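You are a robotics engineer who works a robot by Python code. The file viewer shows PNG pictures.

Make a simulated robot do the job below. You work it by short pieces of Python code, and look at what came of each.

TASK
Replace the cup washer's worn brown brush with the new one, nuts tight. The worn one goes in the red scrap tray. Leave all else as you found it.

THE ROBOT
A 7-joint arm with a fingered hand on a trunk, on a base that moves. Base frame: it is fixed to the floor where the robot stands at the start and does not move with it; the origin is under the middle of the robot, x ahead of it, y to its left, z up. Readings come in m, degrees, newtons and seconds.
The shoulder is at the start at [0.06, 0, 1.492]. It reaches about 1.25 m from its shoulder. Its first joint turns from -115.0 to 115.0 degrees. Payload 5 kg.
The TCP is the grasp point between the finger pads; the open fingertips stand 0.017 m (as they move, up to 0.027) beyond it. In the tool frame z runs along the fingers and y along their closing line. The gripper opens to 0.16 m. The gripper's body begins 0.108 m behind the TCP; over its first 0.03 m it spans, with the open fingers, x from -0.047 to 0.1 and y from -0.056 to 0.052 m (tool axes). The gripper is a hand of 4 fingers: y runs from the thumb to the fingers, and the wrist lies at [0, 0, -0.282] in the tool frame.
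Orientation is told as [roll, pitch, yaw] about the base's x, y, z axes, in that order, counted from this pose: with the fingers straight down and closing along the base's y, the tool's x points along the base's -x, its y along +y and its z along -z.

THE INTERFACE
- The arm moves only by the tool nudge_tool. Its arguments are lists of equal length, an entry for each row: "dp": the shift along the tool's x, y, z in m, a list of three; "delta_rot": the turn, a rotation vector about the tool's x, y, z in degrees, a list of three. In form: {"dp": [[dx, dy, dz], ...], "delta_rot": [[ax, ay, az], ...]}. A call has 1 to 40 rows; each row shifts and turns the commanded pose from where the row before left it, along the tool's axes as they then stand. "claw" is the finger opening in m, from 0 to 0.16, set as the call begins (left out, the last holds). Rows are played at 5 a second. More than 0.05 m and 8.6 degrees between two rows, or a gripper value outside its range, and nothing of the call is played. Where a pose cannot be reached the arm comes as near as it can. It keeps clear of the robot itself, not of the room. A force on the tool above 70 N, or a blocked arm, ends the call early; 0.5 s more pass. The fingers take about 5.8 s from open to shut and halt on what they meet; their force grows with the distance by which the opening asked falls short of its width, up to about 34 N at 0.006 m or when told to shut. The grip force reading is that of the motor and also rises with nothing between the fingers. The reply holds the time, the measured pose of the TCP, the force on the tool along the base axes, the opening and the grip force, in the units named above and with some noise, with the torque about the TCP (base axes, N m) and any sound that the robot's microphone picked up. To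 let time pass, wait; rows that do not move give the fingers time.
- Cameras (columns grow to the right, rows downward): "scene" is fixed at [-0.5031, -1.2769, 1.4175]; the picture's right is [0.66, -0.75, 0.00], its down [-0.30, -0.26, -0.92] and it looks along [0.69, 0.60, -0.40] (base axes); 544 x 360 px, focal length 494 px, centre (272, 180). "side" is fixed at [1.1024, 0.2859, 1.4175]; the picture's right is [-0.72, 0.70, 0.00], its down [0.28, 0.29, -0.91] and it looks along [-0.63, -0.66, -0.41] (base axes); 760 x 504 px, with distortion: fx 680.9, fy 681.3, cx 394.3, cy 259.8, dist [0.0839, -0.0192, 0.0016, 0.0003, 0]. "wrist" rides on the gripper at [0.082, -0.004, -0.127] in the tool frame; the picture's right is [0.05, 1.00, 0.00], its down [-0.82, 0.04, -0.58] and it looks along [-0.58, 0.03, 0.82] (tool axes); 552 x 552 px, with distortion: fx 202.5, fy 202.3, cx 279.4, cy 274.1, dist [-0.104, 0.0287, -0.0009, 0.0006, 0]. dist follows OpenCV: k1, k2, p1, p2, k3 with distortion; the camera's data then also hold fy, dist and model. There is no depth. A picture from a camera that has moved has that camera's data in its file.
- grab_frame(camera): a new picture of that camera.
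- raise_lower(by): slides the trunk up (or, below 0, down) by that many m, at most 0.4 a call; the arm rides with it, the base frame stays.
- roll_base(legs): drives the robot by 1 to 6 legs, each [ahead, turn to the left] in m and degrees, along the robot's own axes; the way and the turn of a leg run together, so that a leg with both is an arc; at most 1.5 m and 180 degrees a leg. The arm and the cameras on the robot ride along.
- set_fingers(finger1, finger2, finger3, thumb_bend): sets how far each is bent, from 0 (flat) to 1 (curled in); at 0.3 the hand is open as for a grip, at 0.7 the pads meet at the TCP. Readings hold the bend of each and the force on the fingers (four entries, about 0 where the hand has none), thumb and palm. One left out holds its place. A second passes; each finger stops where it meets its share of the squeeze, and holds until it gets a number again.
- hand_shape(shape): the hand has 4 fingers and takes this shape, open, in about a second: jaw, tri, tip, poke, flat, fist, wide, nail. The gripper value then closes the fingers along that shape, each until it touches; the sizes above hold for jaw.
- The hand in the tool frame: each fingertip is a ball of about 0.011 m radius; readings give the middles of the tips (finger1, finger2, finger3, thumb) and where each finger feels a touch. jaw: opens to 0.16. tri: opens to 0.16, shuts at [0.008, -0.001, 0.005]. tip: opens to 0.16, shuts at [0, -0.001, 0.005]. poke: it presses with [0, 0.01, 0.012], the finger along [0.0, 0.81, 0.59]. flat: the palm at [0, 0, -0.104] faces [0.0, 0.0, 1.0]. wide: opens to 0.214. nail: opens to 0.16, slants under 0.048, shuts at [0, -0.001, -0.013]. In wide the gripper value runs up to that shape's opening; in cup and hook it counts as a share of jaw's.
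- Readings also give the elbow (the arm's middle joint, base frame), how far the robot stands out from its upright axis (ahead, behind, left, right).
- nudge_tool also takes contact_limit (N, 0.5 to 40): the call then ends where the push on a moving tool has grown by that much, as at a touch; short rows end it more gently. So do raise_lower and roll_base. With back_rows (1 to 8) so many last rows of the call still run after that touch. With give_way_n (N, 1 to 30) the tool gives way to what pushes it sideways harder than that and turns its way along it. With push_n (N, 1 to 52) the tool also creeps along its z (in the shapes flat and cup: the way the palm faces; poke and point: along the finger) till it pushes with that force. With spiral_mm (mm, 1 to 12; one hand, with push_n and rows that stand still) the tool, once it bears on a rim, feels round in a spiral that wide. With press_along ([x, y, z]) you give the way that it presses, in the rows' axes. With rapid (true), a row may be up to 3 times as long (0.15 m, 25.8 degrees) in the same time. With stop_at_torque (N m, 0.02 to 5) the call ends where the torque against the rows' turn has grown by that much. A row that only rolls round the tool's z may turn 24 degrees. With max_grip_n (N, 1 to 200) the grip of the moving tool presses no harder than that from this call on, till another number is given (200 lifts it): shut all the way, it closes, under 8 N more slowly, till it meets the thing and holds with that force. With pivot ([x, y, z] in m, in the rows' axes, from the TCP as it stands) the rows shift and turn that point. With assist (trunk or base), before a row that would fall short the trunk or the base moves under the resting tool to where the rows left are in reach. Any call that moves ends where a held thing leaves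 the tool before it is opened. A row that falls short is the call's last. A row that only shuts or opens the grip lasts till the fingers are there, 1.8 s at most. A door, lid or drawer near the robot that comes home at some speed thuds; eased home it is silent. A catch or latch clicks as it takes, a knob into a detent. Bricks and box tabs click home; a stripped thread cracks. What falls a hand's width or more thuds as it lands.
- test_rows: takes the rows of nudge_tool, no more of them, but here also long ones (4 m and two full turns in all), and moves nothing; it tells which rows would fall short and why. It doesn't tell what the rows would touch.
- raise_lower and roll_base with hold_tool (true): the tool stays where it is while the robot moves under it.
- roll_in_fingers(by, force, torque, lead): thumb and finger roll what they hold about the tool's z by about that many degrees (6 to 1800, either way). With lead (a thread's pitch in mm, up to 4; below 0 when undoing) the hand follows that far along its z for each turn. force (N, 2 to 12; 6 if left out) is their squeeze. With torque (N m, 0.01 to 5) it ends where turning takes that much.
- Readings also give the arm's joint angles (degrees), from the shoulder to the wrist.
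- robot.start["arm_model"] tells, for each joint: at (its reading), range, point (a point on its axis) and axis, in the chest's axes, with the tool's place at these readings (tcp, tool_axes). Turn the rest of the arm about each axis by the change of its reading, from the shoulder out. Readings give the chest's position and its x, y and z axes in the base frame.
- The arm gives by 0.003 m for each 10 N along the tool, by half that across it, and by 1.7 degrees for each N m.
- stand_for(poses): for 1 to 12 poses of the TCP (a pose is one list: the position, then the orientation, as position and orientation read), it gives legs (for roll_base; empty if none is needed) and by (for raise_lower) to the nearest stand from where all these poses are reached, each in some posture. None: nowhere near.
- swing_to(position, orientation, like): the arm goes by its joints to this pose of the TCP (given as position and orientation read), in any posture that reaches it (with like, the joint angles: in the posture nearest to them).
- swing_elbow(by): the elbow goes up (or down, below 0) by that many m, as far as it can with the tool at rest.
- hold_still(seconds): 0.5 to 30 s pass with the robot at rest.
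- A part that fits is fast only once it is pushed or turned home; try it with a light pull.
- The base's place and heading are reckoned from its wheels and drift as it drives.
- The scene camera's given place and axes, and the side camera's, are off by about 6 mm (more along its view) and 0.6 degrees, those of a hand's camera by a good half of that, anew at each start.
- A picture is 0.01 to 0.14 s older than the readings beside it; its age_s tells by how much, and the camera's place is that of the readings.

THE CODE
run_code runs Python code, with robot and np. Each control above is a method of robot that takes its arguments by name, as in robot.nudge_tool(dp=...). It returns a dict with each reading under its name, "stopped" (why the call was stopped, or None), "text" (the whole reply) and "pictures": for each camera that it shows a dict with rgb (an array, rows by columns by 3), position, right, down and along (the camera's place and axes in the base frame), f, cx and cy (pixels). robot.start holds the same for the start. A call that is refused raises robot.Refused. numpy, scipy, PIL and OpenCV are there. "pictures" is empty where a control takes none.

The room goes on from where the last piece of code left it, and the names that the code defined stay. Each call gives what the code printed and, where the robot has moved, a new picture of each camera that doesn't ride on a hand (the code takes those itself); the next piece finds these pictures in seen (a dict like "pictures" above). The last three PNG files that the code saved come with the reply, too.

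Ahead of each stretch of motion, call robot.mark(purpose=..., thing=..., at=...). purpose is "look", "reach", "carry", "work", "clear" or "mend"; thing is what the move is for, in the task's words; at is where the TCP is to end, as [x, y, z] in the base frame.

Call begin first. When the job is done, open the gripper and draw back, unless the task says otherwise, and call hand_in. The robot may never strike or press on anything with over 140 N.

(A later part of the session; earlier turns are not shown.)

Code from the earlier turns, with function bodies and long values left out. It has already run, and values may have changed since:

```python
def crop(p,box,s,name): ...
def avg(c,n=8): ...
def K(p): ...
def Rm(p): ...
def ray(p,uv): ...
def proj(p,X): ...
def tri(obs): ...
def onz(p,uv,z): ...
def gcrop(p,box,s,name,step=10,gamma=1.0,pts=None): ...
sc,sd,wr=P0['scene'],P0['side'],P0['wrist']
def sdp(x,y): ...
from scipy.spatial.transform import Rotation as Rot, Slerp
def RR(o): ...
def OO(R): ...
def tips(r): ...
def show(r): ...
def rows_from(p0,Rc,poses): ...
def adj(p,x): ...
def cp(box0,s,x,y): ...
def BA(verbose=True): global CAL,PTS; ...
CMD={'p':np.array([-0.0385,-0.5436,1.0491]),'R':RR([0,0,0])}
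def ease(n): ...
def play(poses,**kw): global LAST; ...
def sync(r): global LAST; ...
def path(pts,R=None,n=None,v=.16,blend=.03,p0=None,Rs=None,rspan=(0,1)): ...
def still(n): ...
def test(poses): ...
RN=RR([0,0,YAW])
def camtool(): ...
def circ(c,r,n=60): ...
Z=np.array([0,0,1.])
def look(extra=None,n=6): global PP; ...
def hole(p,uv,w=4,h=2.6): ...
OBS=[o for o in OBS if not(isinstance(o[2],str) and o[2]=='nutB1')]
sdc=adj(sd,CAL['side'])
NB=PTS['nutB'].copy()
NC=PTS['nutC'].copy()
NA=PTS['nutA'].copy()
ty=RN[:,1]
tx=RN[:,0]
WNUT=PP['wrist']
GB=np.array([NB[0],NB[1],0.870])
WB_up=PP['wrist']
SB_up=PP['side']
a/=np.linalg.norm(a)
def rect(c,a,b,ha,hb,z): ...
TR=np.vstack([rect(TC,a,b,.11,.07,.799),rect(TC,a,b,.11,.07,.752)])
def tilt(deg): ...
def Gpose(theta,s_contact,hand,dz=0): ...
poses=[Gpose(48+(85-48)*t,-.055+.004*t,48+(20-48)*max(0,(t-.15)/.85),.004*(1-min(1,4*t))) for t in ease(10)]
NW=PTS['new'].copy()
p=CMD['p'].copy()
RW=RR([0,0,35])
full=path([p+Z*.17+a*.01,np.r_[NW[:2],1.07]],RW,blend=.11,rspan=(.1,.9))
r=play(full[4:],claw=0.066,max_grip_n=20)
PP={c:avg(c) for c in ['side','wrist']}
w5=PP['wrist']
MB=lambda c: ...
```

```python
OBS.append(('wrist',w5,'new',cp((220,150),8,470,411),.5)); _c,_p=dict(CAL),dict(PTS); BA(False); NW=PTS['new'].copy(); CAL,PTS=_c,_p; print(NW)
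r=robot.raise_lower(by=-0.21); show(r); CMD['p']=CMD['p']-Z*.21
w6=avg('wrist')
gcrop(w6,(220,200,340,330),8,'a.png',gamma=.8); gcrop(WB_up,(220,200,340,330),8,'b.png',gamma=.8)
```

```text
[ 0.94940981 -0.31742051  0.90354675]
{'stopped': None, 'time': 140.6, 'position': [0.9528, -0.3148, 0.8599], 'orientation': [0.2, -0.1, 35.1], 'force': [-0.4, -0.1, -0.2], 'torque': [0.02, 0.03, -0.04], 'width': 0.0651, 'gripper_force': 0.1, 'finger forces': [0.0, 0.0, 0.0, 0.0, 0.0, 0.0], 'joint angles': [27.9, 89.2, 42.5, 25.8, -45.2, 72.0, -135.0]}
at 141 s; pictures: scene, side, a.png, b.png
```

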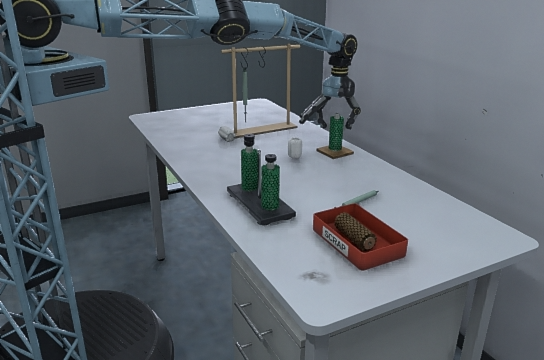

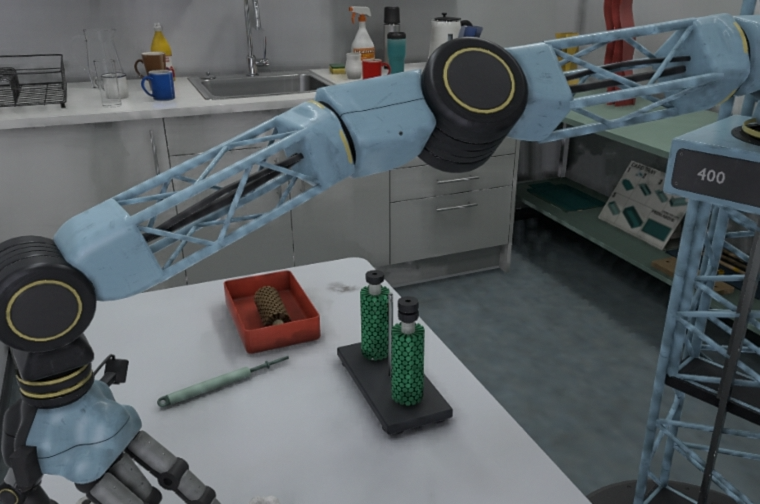

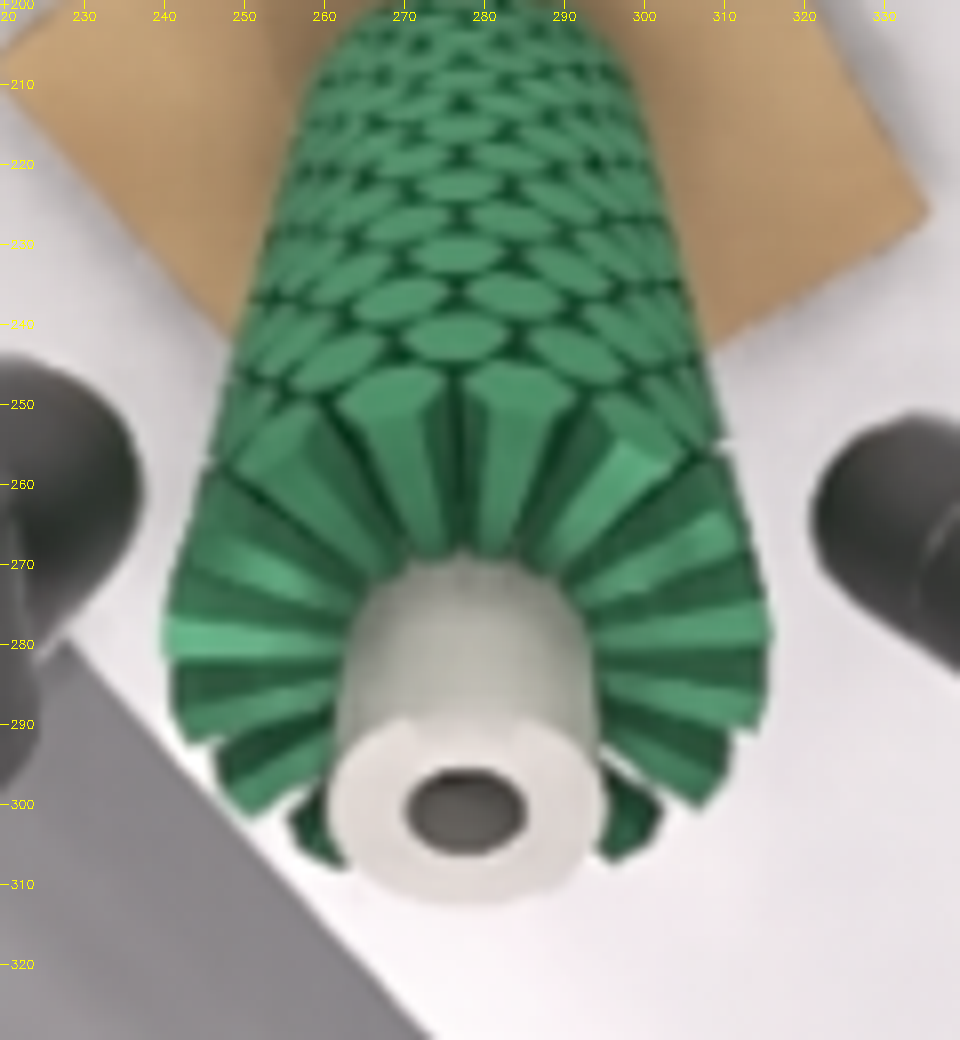

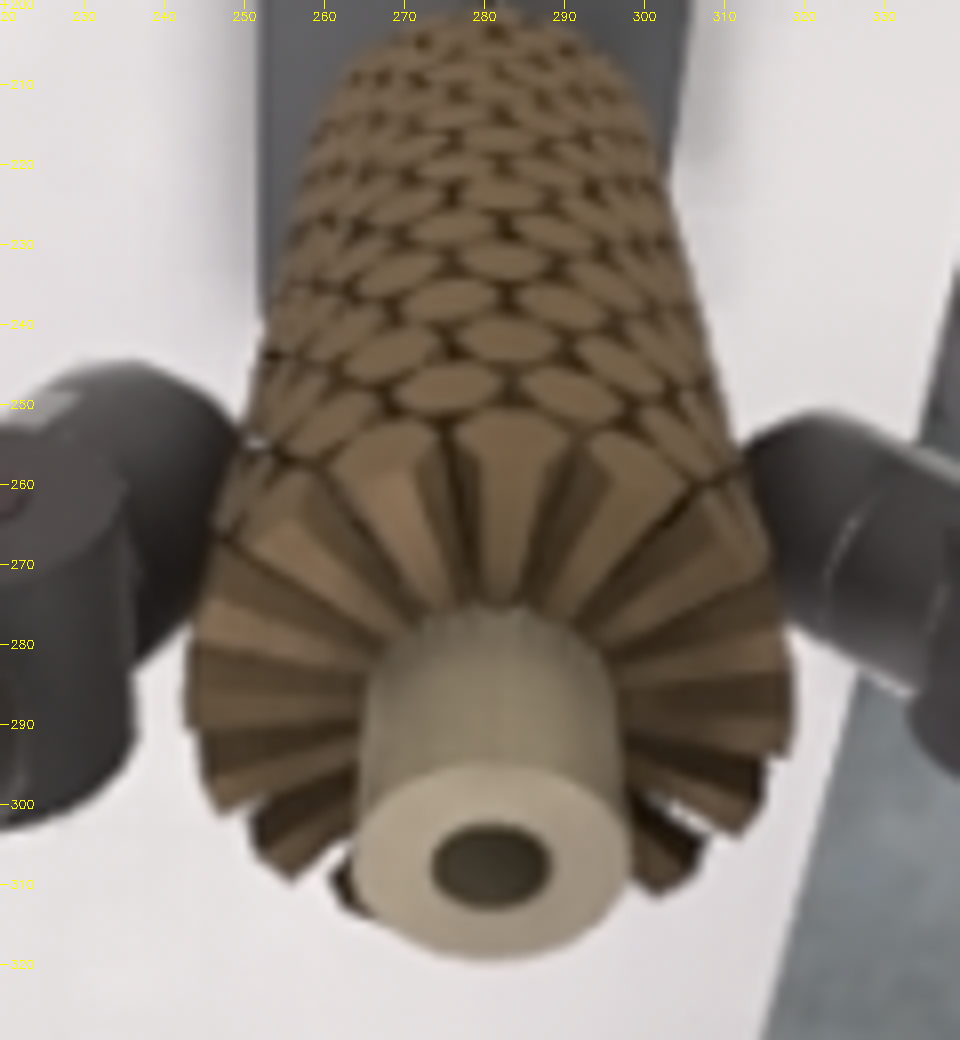

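```python
# wrist camera in the tool frame
Rt0=RR([0,0,0]); WT=dict(wr); WT['position']=np.array([.0812,-.0042,-.127])
for k in ['right','down','along']: WT[k]=Rt0.T@wr[k]
WT=adj(WT,CAL['wrist'])
Xw=onz(WT,cp((220,200),8,491,866),-.0445); Xn=onz(WT,cp((220,200),8,466,811),-.0435); print(Xw,Xn)
d=RW@np.r_[(Xn-Xw)[:2],0]; print(d)
p=CMD['p'].copy()
r=play([(p+d*t,RW) for t in [.6,1,1,1,1,1]],claw=0.0,max_grip_n=20); print(r['fingertips'],r.get('touch'),r.get('mean force'))
w7=avg('wrist'); gcrop(w7,(220,190,340,330),8,'a.png',gamma=.8)
```

```text
[ 0.00023492  0.00196316 -0.0445    ] [ 0.00460502 -0.00010203 -0.0435    ]
[-0.00239523 -0.00419829  0.        ]
{'stopped': None, 'time': 142.3, 'position': [0.9498, -0.3192, 0.8594], 'orientation': [0.3, -0.1, 35.1], 'force': [-0.4, -0.3, 0.7], 'torque': [0.01, -0.03, 0.0], 'width': 0.0425, 'gripper_force': 20.2, 'finger forces': [0.1, 18.5, 0.0, 0.0, 18.4, 0.0], 'joint angles': [28.4, 88.9, 42.4, 26.5, -45.1, 71.8, -135.0]}
[[0.03, 0.1103, -0.0041], [-0.0002, 0.0304, 0.0059], [-0.03, 0.1112, -0.0044], [0.0009, -0.0347, 0.004]] [None, [0.0012, 0.024, 0.0057], None, [-0.0012, -0.0245, 0.004]] [-0.22, 0.12, -0.15]
at 142 s; pictures: scene, side, a.png
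```

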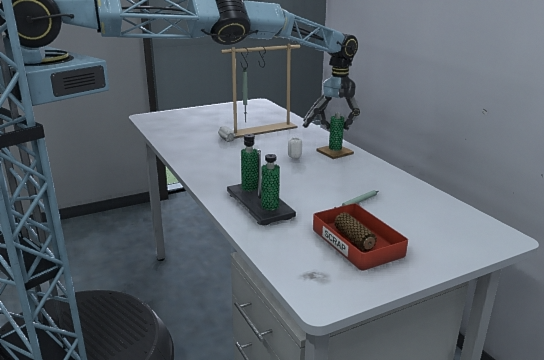

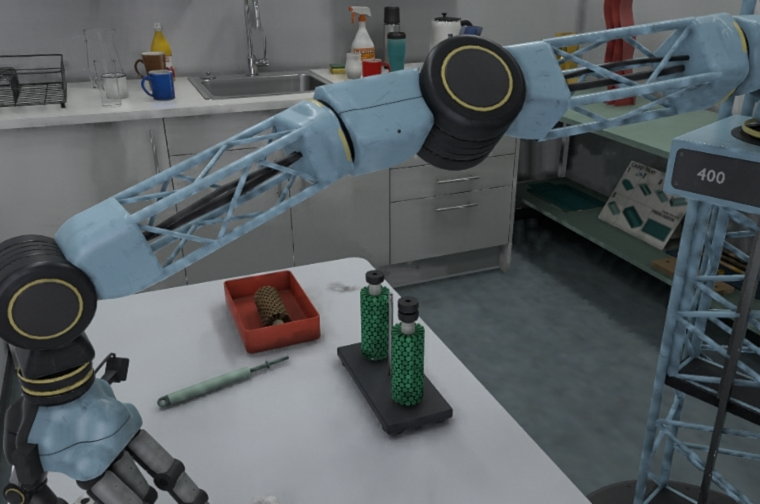

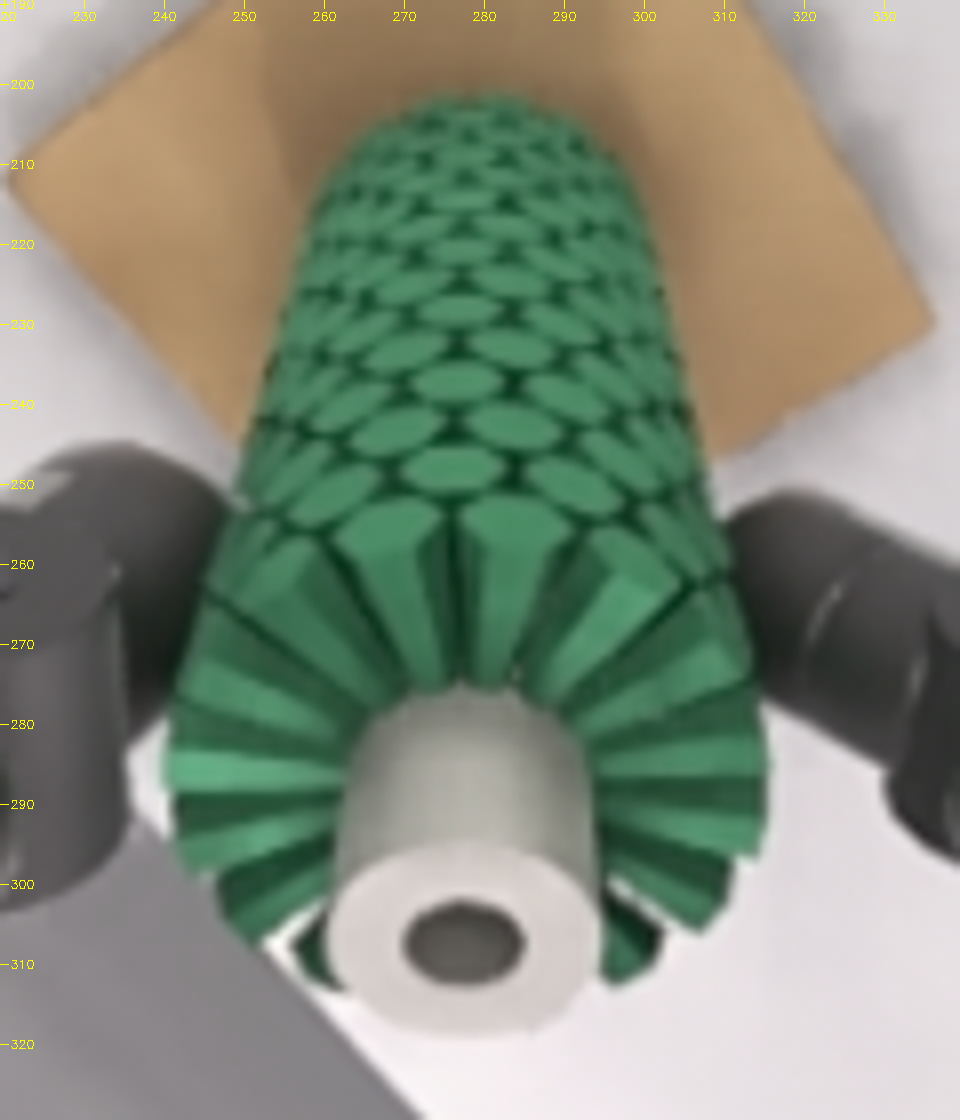

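```python
robot.mark(purpose='carry',thing='new brush',at=GB.round(4).tolist())
r=robot.raise_lower(by=0.20); show(r); CMD['p']=CMD['p']+Z*.20
w8=avg('wrist'); gcrop(w8,(220,130,340,330),5,'a.png',gamma=.8)
gcrop(avg('scene'),(295,30,375,165),8,'b.png',gamma=.8)
def edges_fit(p,cam,x0,zs,r=.024,sign=None):
    pass
ov=dict(w8); ov['rgb']=np.dstack([WB_up['rgb'].mean(2),w8['rgb'].mean(2),w8['rgb'].mean(2)]).astype(np.uint8)
gcrop(ov,(230,190,330,330),8,'c.png',gamma=.8)
```

```text
{'stopped': None, 'time': 145.3, 'position': [0.9495, -0.3181, 1.059], 'orientation': [0.2, -0.1, 35.1], 'force': [-0.3, -1.3, -1.3], 'torque': [-0.02, 0.01, -0.01], 'width': 0.0425, 'gripper_force': 20.7, 'finger forces': [0.0, 18.5, 0.0, 0.1, 18.5, 0.0], 'joint angles': [28.4, 88.7, 42.1, 26.7, -44.9, 71.7, -135.0]}
at 145 s; pictures: scene, side, a.png, b.png, c.png
```

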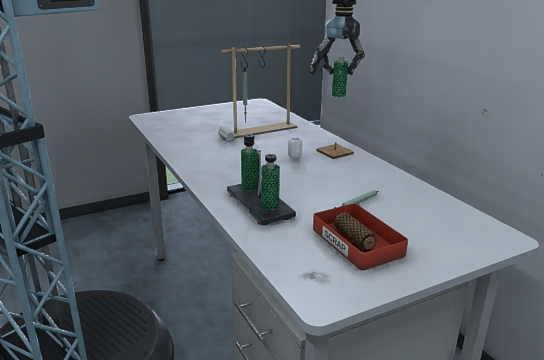

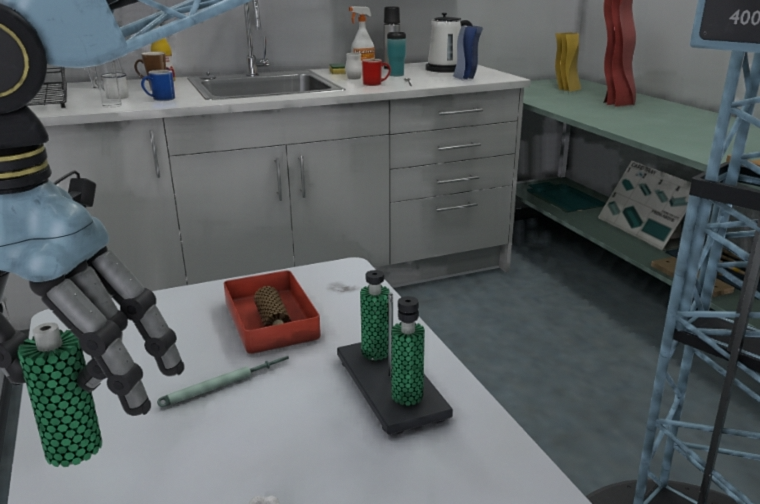

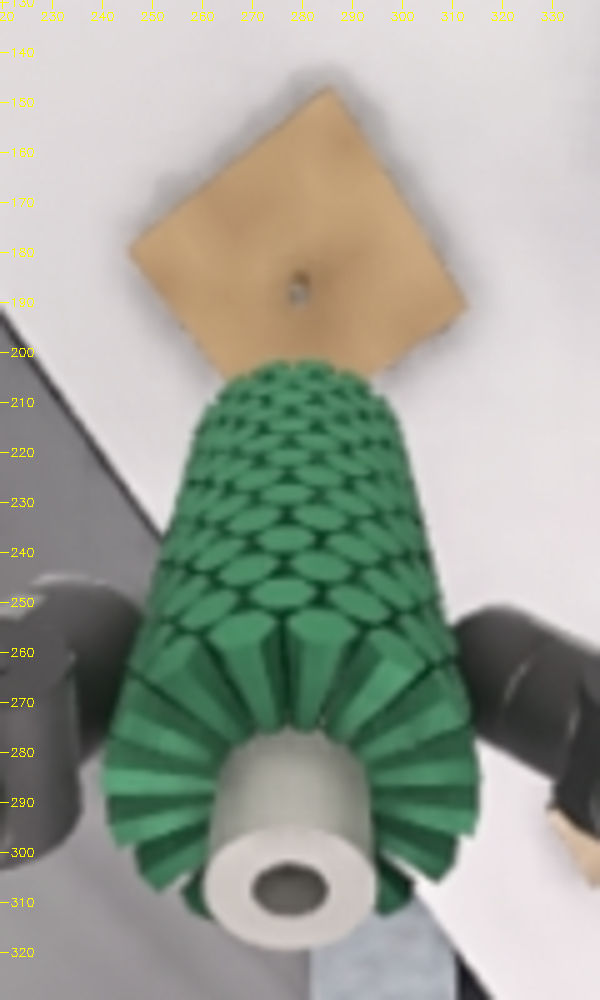

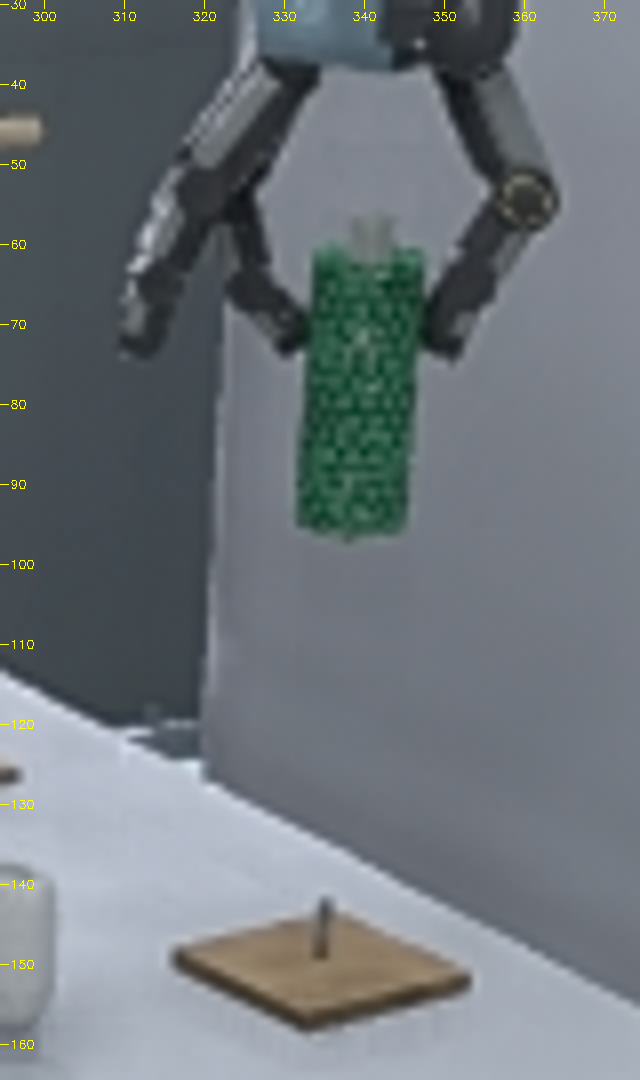

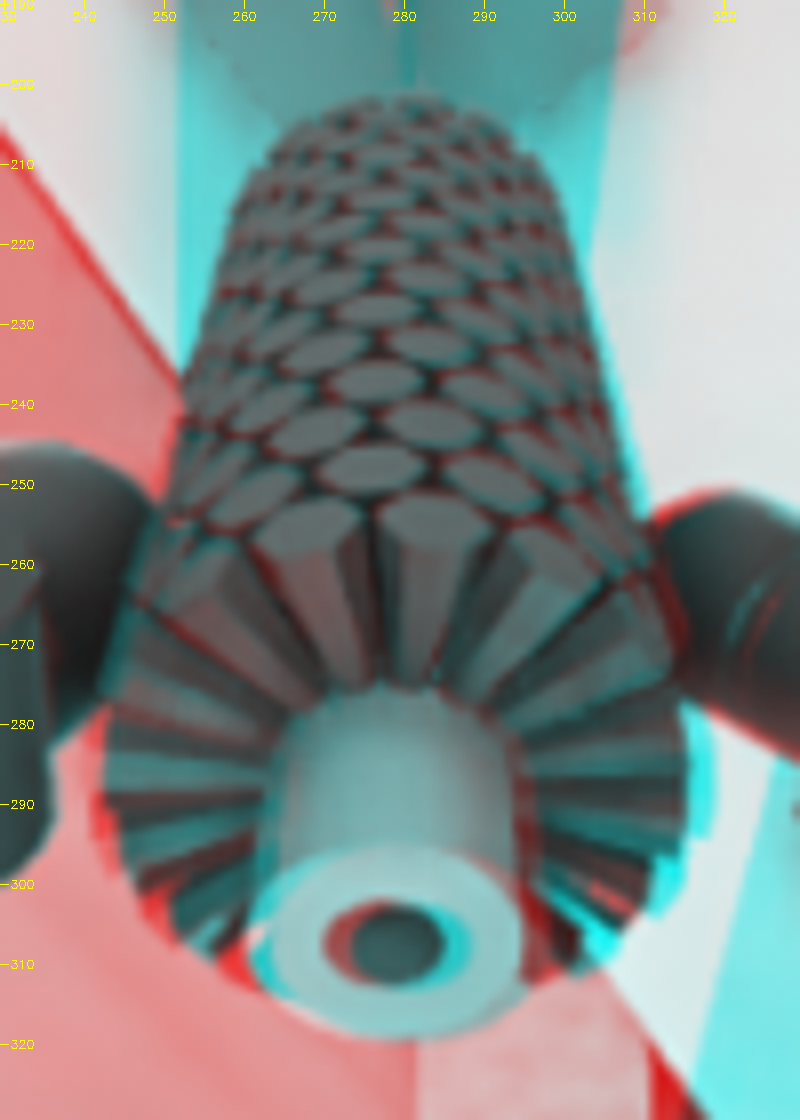

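```python
tgt=np.r_[NB[:2],1.040]+ty*.001
poses=path([np.r_[tgt[:2],1.06],tgt],RN,n=18,blend=.03)
test(poses)
r=play(poses)
PP={c:avg(c,10) for c in ['side','wrist','scene']}
ax=np.array([np.r_[NB[:2],z] for z in np.arange(.90,1.11,.004)])
gcrop(PP['side'],(355,180,425,320),8,'a.png',gamma=.7,pts=proj(sdc,np.vstack([ax,MB(np.r_[NB[:2],1.04+.044])])))
gcrop(SB_up,(355,180,425,320),8,'b.png',gamma=.7,pts=proj(sdc,np.vstack([ax,MB(np.r_[NB[:2],1.055+.0445])])))
ax2=np.array([np.r_[NB[:2],z] for z in np.arange(.772,.93,.01)])
gcrop(PP['wrist'],(230,125,330,330),5,'c.png',gamma=.8,pts=proj(adj(PP['wrist'],CAL['wrist']),np.vstack([ax2,circ(NA,.015),MB(np.r_[NB[:2],1.04+.044])])))
```

```text
every row is in reach
fingertips at the last pose, as now bent (base frame): [[0.346, -0.392, 1.035], [0.416, -0.387, 1.034], [0.368, -0.336, 1.036], [0.478, -0.41, 1.036]]
{'stopped': None, 'time': 149.6, 'position': [0.4454, -0.3988, 1.0393], 'orientation': [0.0, 0.0, 69.3], 'force': [1.1, -0.5, -0.4], 'torque': [-0.03, -0.01, -0.01], 'width': 0.0422, 'gripper_force': 20.0, 'finger forces': [0.0, 18.5, 0.0, 0.1, 18.6, 0.1], 'joint angles': [74.1, 57.9, 33.4, 116.9, -71.5, 29.4, -145.0]}
at 150 s; pictures: scene, side, a.png, b.png, c.png
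```

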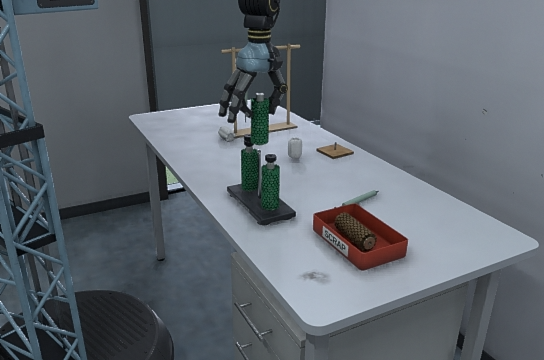

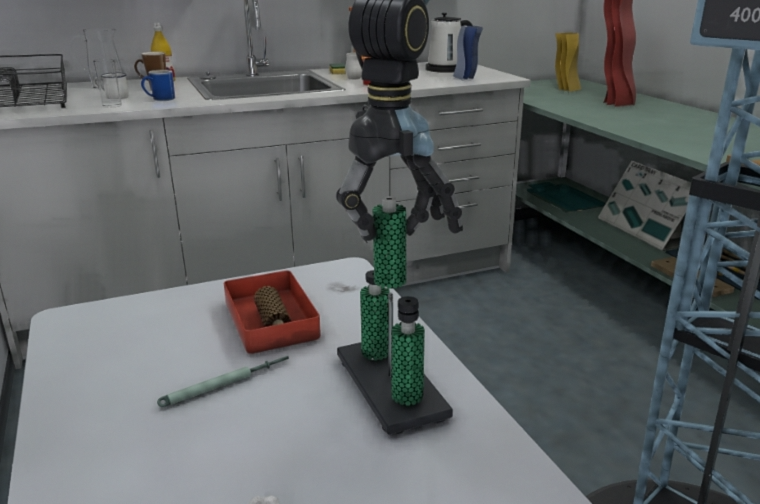

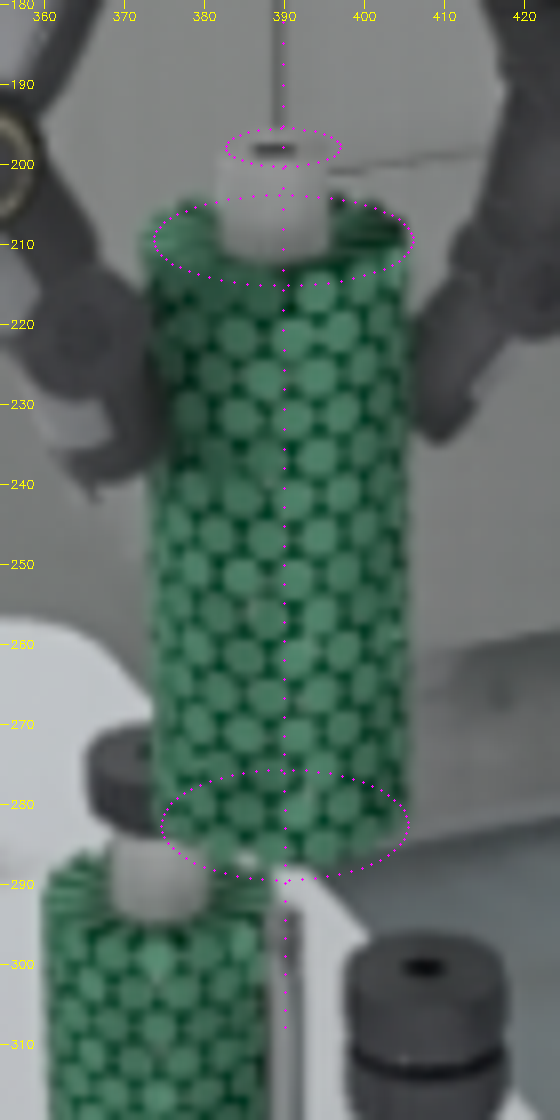

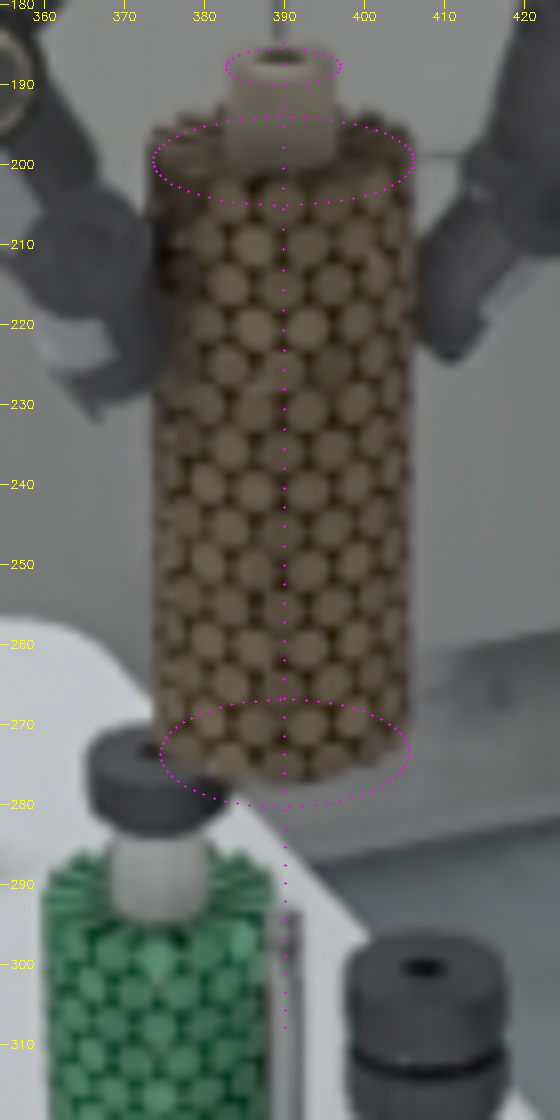

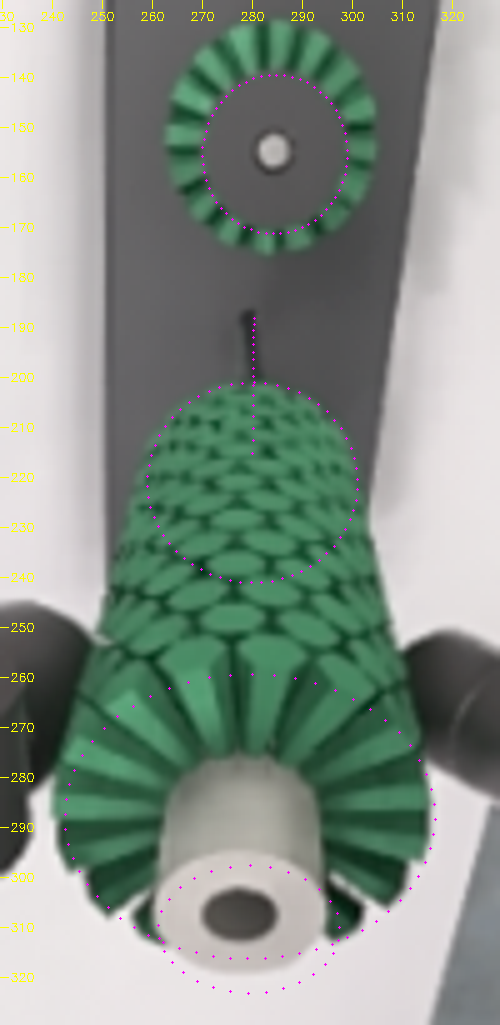

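```python
RI=Rot.from_rotvec(np.cross(Z,ty)*np.radians(.35)).as_matrix()@RN
pI=CMD['p']+ty*.001
zs=list(np.arange(1.035,0.8749,-.005))+[.873,.872,.871,.870,.869,.868,.867]
r=play([(np.r_[pI[:2],z],RI) for z in zs],contact_limit=5); print(r['text'][-300:])
PP={c:avg(c,8) for c in ['side','wrist']}
gcrop(PP['wrist'],(180,180,380,400),5,'a.png',gamma=.7)
gcrop(PP['side'],(335,260,455,420),7,'b.png',gamma=.6)
```

```text
{'stopped': "stopped in row 40: the force on the tool changed by as much as was asked; the commanded pose now lies on the row's line, as far along as the tool got", 'time': 158.3, 'position': [0.4456, -0.3991, 0.8683], 'orientation': [-0.4, 0.0, 69.3], 'force': [-0.9, -0.1, 1.2], 'torque': [-0.04, 0.02, 0.0], 'width': 0.0425, 'gripper_force': 20.3, 'finger forces': [0.0, 20.0, 0.1, 0.0, 19.4, 0.0], 'joint angles': [65.3, 73.7, 21.6, 106.7, -89.4, 20.5, -129.1]}

stands out: [0.53, 0.31, 0.35, 0.525]
chest position: [0.0002, 0.0002, 1.4805]
chest axes: [[1.0, 0.0, 0.0], [0.0, 1.0, 0.0001], [0.0, -0.0001, 1.0]]
stopped in row 40: the force on the tool changed by as much as was asked; the commanded pose now lies on the row's line, as far along as the tool got
at 158 s; pictures: scene, side, a.png, b.png
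```

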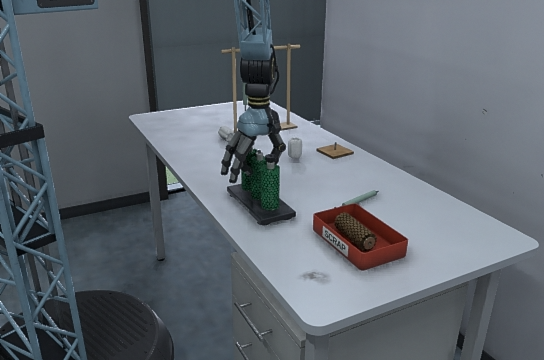

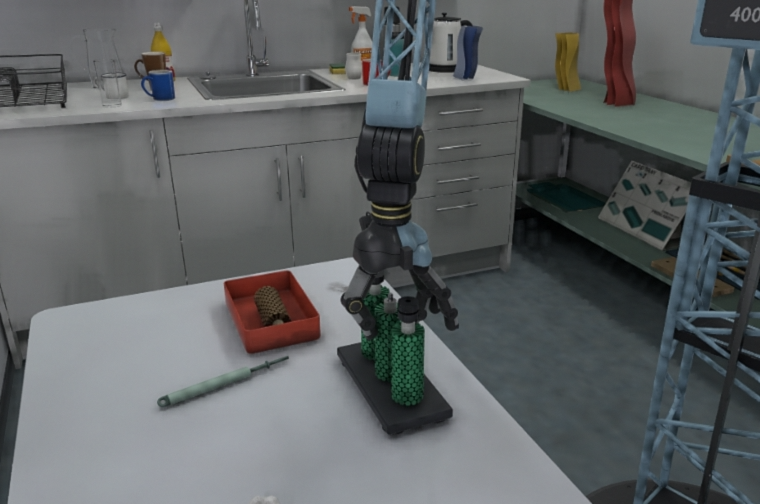

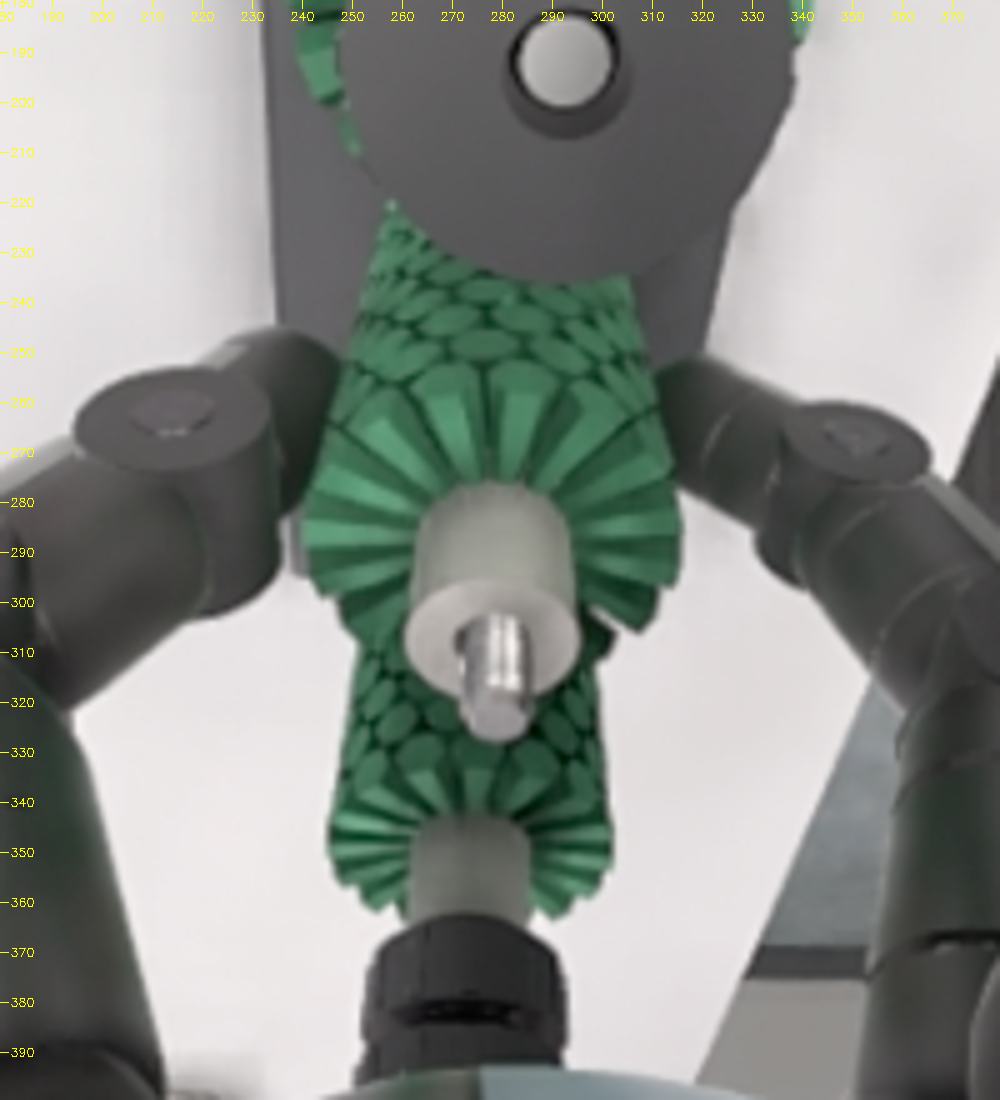

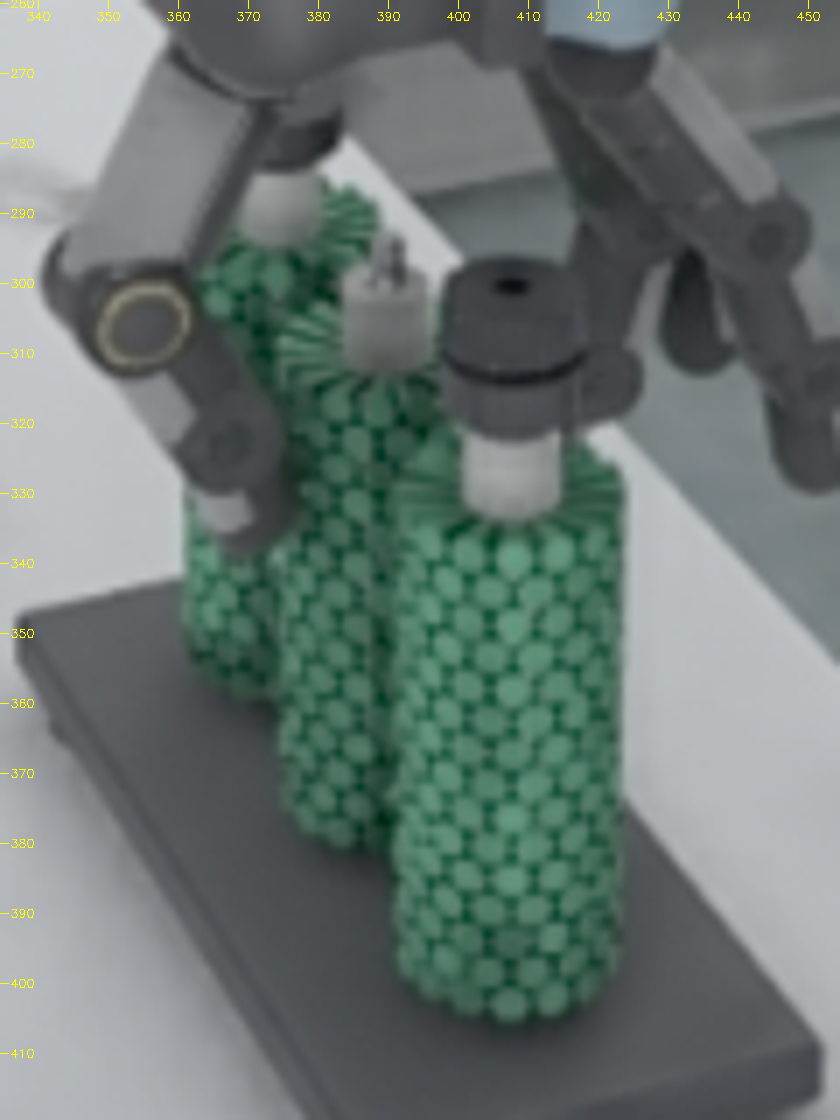

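```python
CMD['p']=np.r_[pI[:2],0.8688]; CMD['R']=RI
robot.mark(purpose='clear',thing='new brush',at=CMD['p'].round(4).tolist())
r=play(still(1),claw=0.058)
off=np.r_[(tgt-np.array([0.4457,-0.3989,0]))[:2],0]; print(off)   # commanded minus measured
GN=np.r_[NC[:2],0.9455]+off
robot.mark(purpose='reach',thing='nut for the new brush',at=np.r_[NC[:2],0.945].round(4).tolist())
r=play(path([np.r_[pI[:2],0.9455],GN],RN,n=10,blend=.03))
look(circ(NC+Z*.016,.015))
print(hole(PP['wrist'],(280.5,267),8,7),hole(WNUT,(280.5,267),8,7))
```

```text
{'stopped': None, 'time': 159.9, 'position': [0.4457, -0.3993, 0.8678], 'orientation': [-0.4, 0.0, 69.3], 'force': [-0.3, 0.1, 0.0], 'torque': [-0.02, 0.01, -0.04], 'width': 0.0588, 'gripper_force': 0.1, 'finger forces': [0.0, 0.0, 0.1, 0.0, 0.1, 0.1], 'joint angles': [65.3, 73.8, 21.5, 106.7, -89.5, 20.5, -128.9]}
[-0.00114674  0.0009939   0.        ]
{'stopped': None, 'time': 162.3, 'position': [0.4702, -0.3343, 0.9453], 'orientation': [-0.3, -0.1, 69.1], 'force': [0.5, 0.1, -0.7], 'torque': [0.02, 0.0, 0.02], 'width': 0.0588, 'gripper_force': 0.0, 'finger forces': [0.1, 0.1, 0.1, 0.0, 0.1, 0.0], 'joint angles': [61.5, 65.4, 24.8, 115.6, -87.7, 22.4, -122.5]}
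[278.98491853 265.34426957] [280.75384879 267.89806256]
at 162 s; pictures: scene, side, a.png, b.png
```

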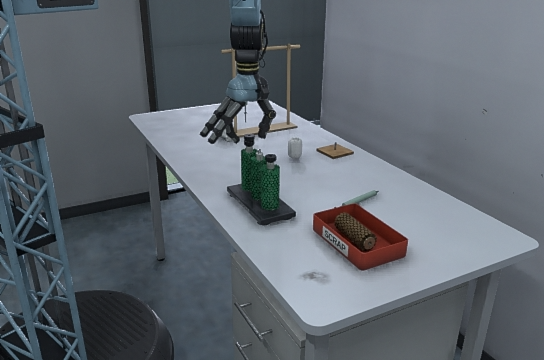

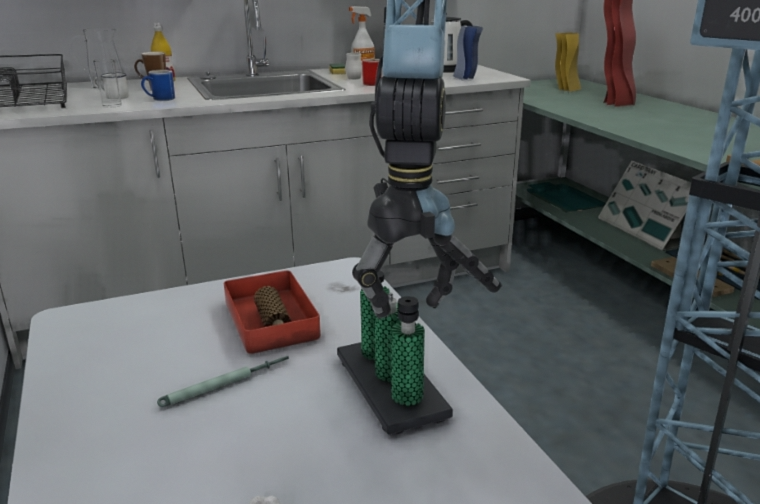

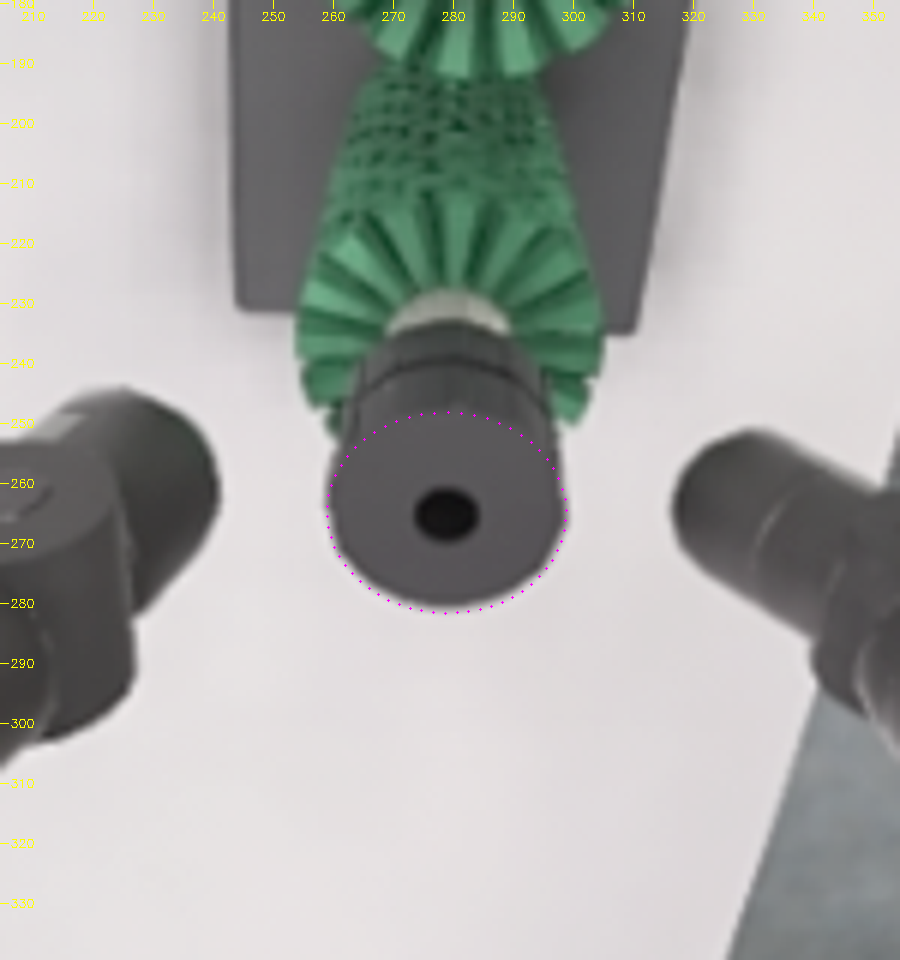

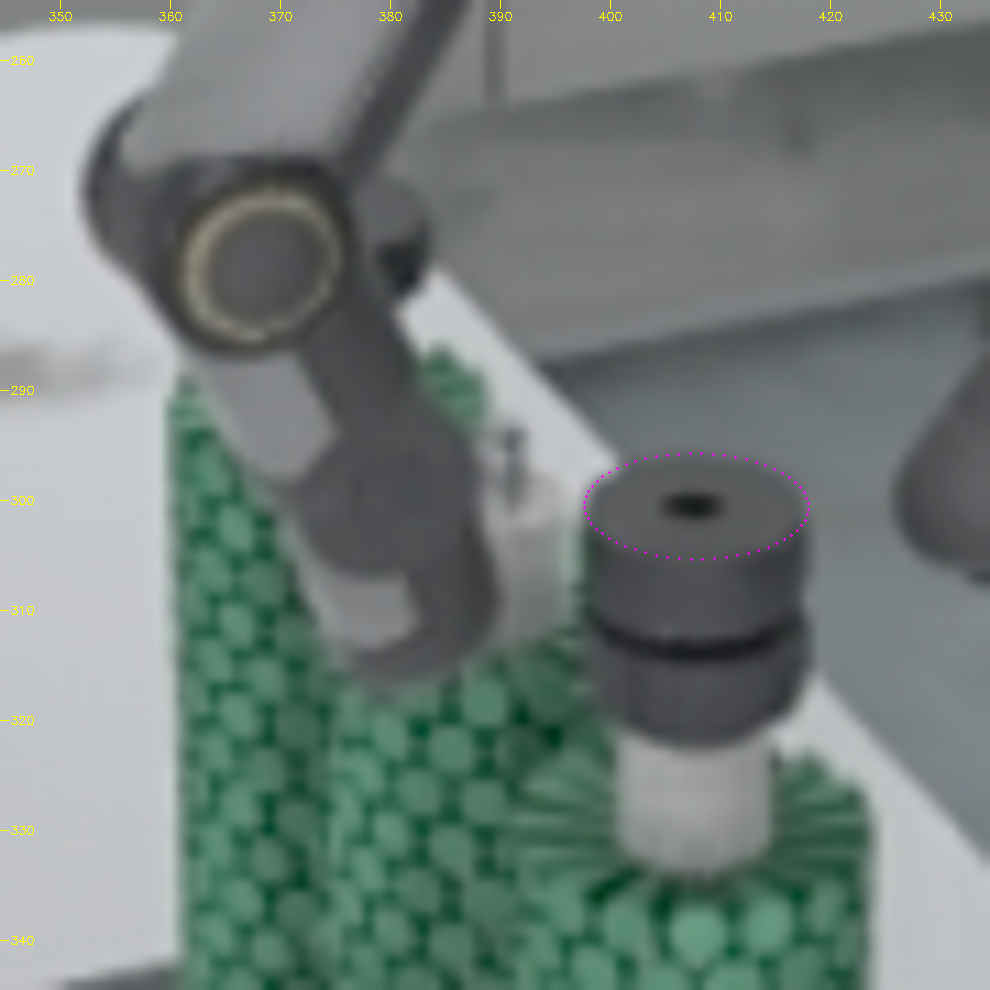

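```python
X=onz(WT,(278.98,265.34),-.001); print(X)
p=CMD['p']+tx*np.clip(X[0],-.002,.002)
r=play([(p,RN)]*8,claw=0.0,max_grip_n=14); print(r['fingertips'],r.get('touch'))
w=avg('wrist'); h=hole(w,(279,266),8,7); print(h,onz(WT,h,-.001))
if 0.02<r['width']<0.032 and r['gripper_force']>8:
    robot.mark(purpose='carry',thing='nut for the new brush',at=np.r_[NB[:2],0.935].round(4).tolist())
    q=p+np.r_[(NB-NC)[:2],0]
    r=play(path([p+Z*.009,q+Z*.009,q-Z*.001],n=8,blend=.02))
look(circ(NB+Z*.015,.015))
hs=hole(PP['side'],proj(sdc,NB+Z*.015)[0]); hw=hole(PP['wrist'],(279,266),8,7)
print(hs,hw,tri([(sdc,hs),(adj(PP['wrist'],CAL['wrist']),hw)])[0]-NB)
gcrop(PP['wrist'],(230,125,330,330),5,'c.png',gamma=.8,pts=proj(adj(PP['wrist'],CAL['wrist']),np.vstack([circ(NA,.015),circ(NC,.015),circ(NB+Z*.015,.015)])))
```

```text
[ 0.00115493  0.00057499 -0.001     ]
{'stopped': None, 'time': 164.4, 'position': [0.4703, -0.3351, 0.9462], 'orientation': [-0.3, -0.1, 69.2], 'force': [0.2, 0.0, 0.2], 'torque': [0.01, 0.0, 0.02], 'width': 0.0263, 'gripper_force': 13.8, 'finger forces': [0.0, 11.9, 0.1, 0.0, 11.9, 0.0], 'joint angles': [61.7, 65.4, 24.9, 115.6, -87.4, 22.4, -122.9]}
[[0.0309, 0.1149, -0.0067], [-0.0011, 0.0203, 0.0053], [-0.0296, 0.116, -0.0069], [0.0002, -0.0256, 0.0034]] [None, [-0.0004, 0.0134, 0.0061], None, [0.0002, -0.0161, 0.0031]]
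[277.00393465 266.59553386] [-0.00006345 -0.00084187 -0.001     ]
{'stopped': None, 'time': 166.5, 'position': [0.4461, -0.4001, 0.9449], 'orientation': [-0.3, -0.2, 69.2], 'force': [-0.2, -0.2, -0.1], 'torque': [0.0, -0.03, -0.03], 'width': 0.0262, 'gripper_force': 13.8, 'finger forces': [0.1, 11.8, 0.0, 0.0, 11.8, 0.0], 'joint angles': [68.5, 66.5, 25.7, 111.8, -81.1, 23.6, -136.6]}
[388.20586286 282.0114725 ] [277.06074647 266.63906349] [ 0.00198913 -0.00171879  0.01551679]
at 167 s; pictures: scene, side, a.png, b.png, c.png
```

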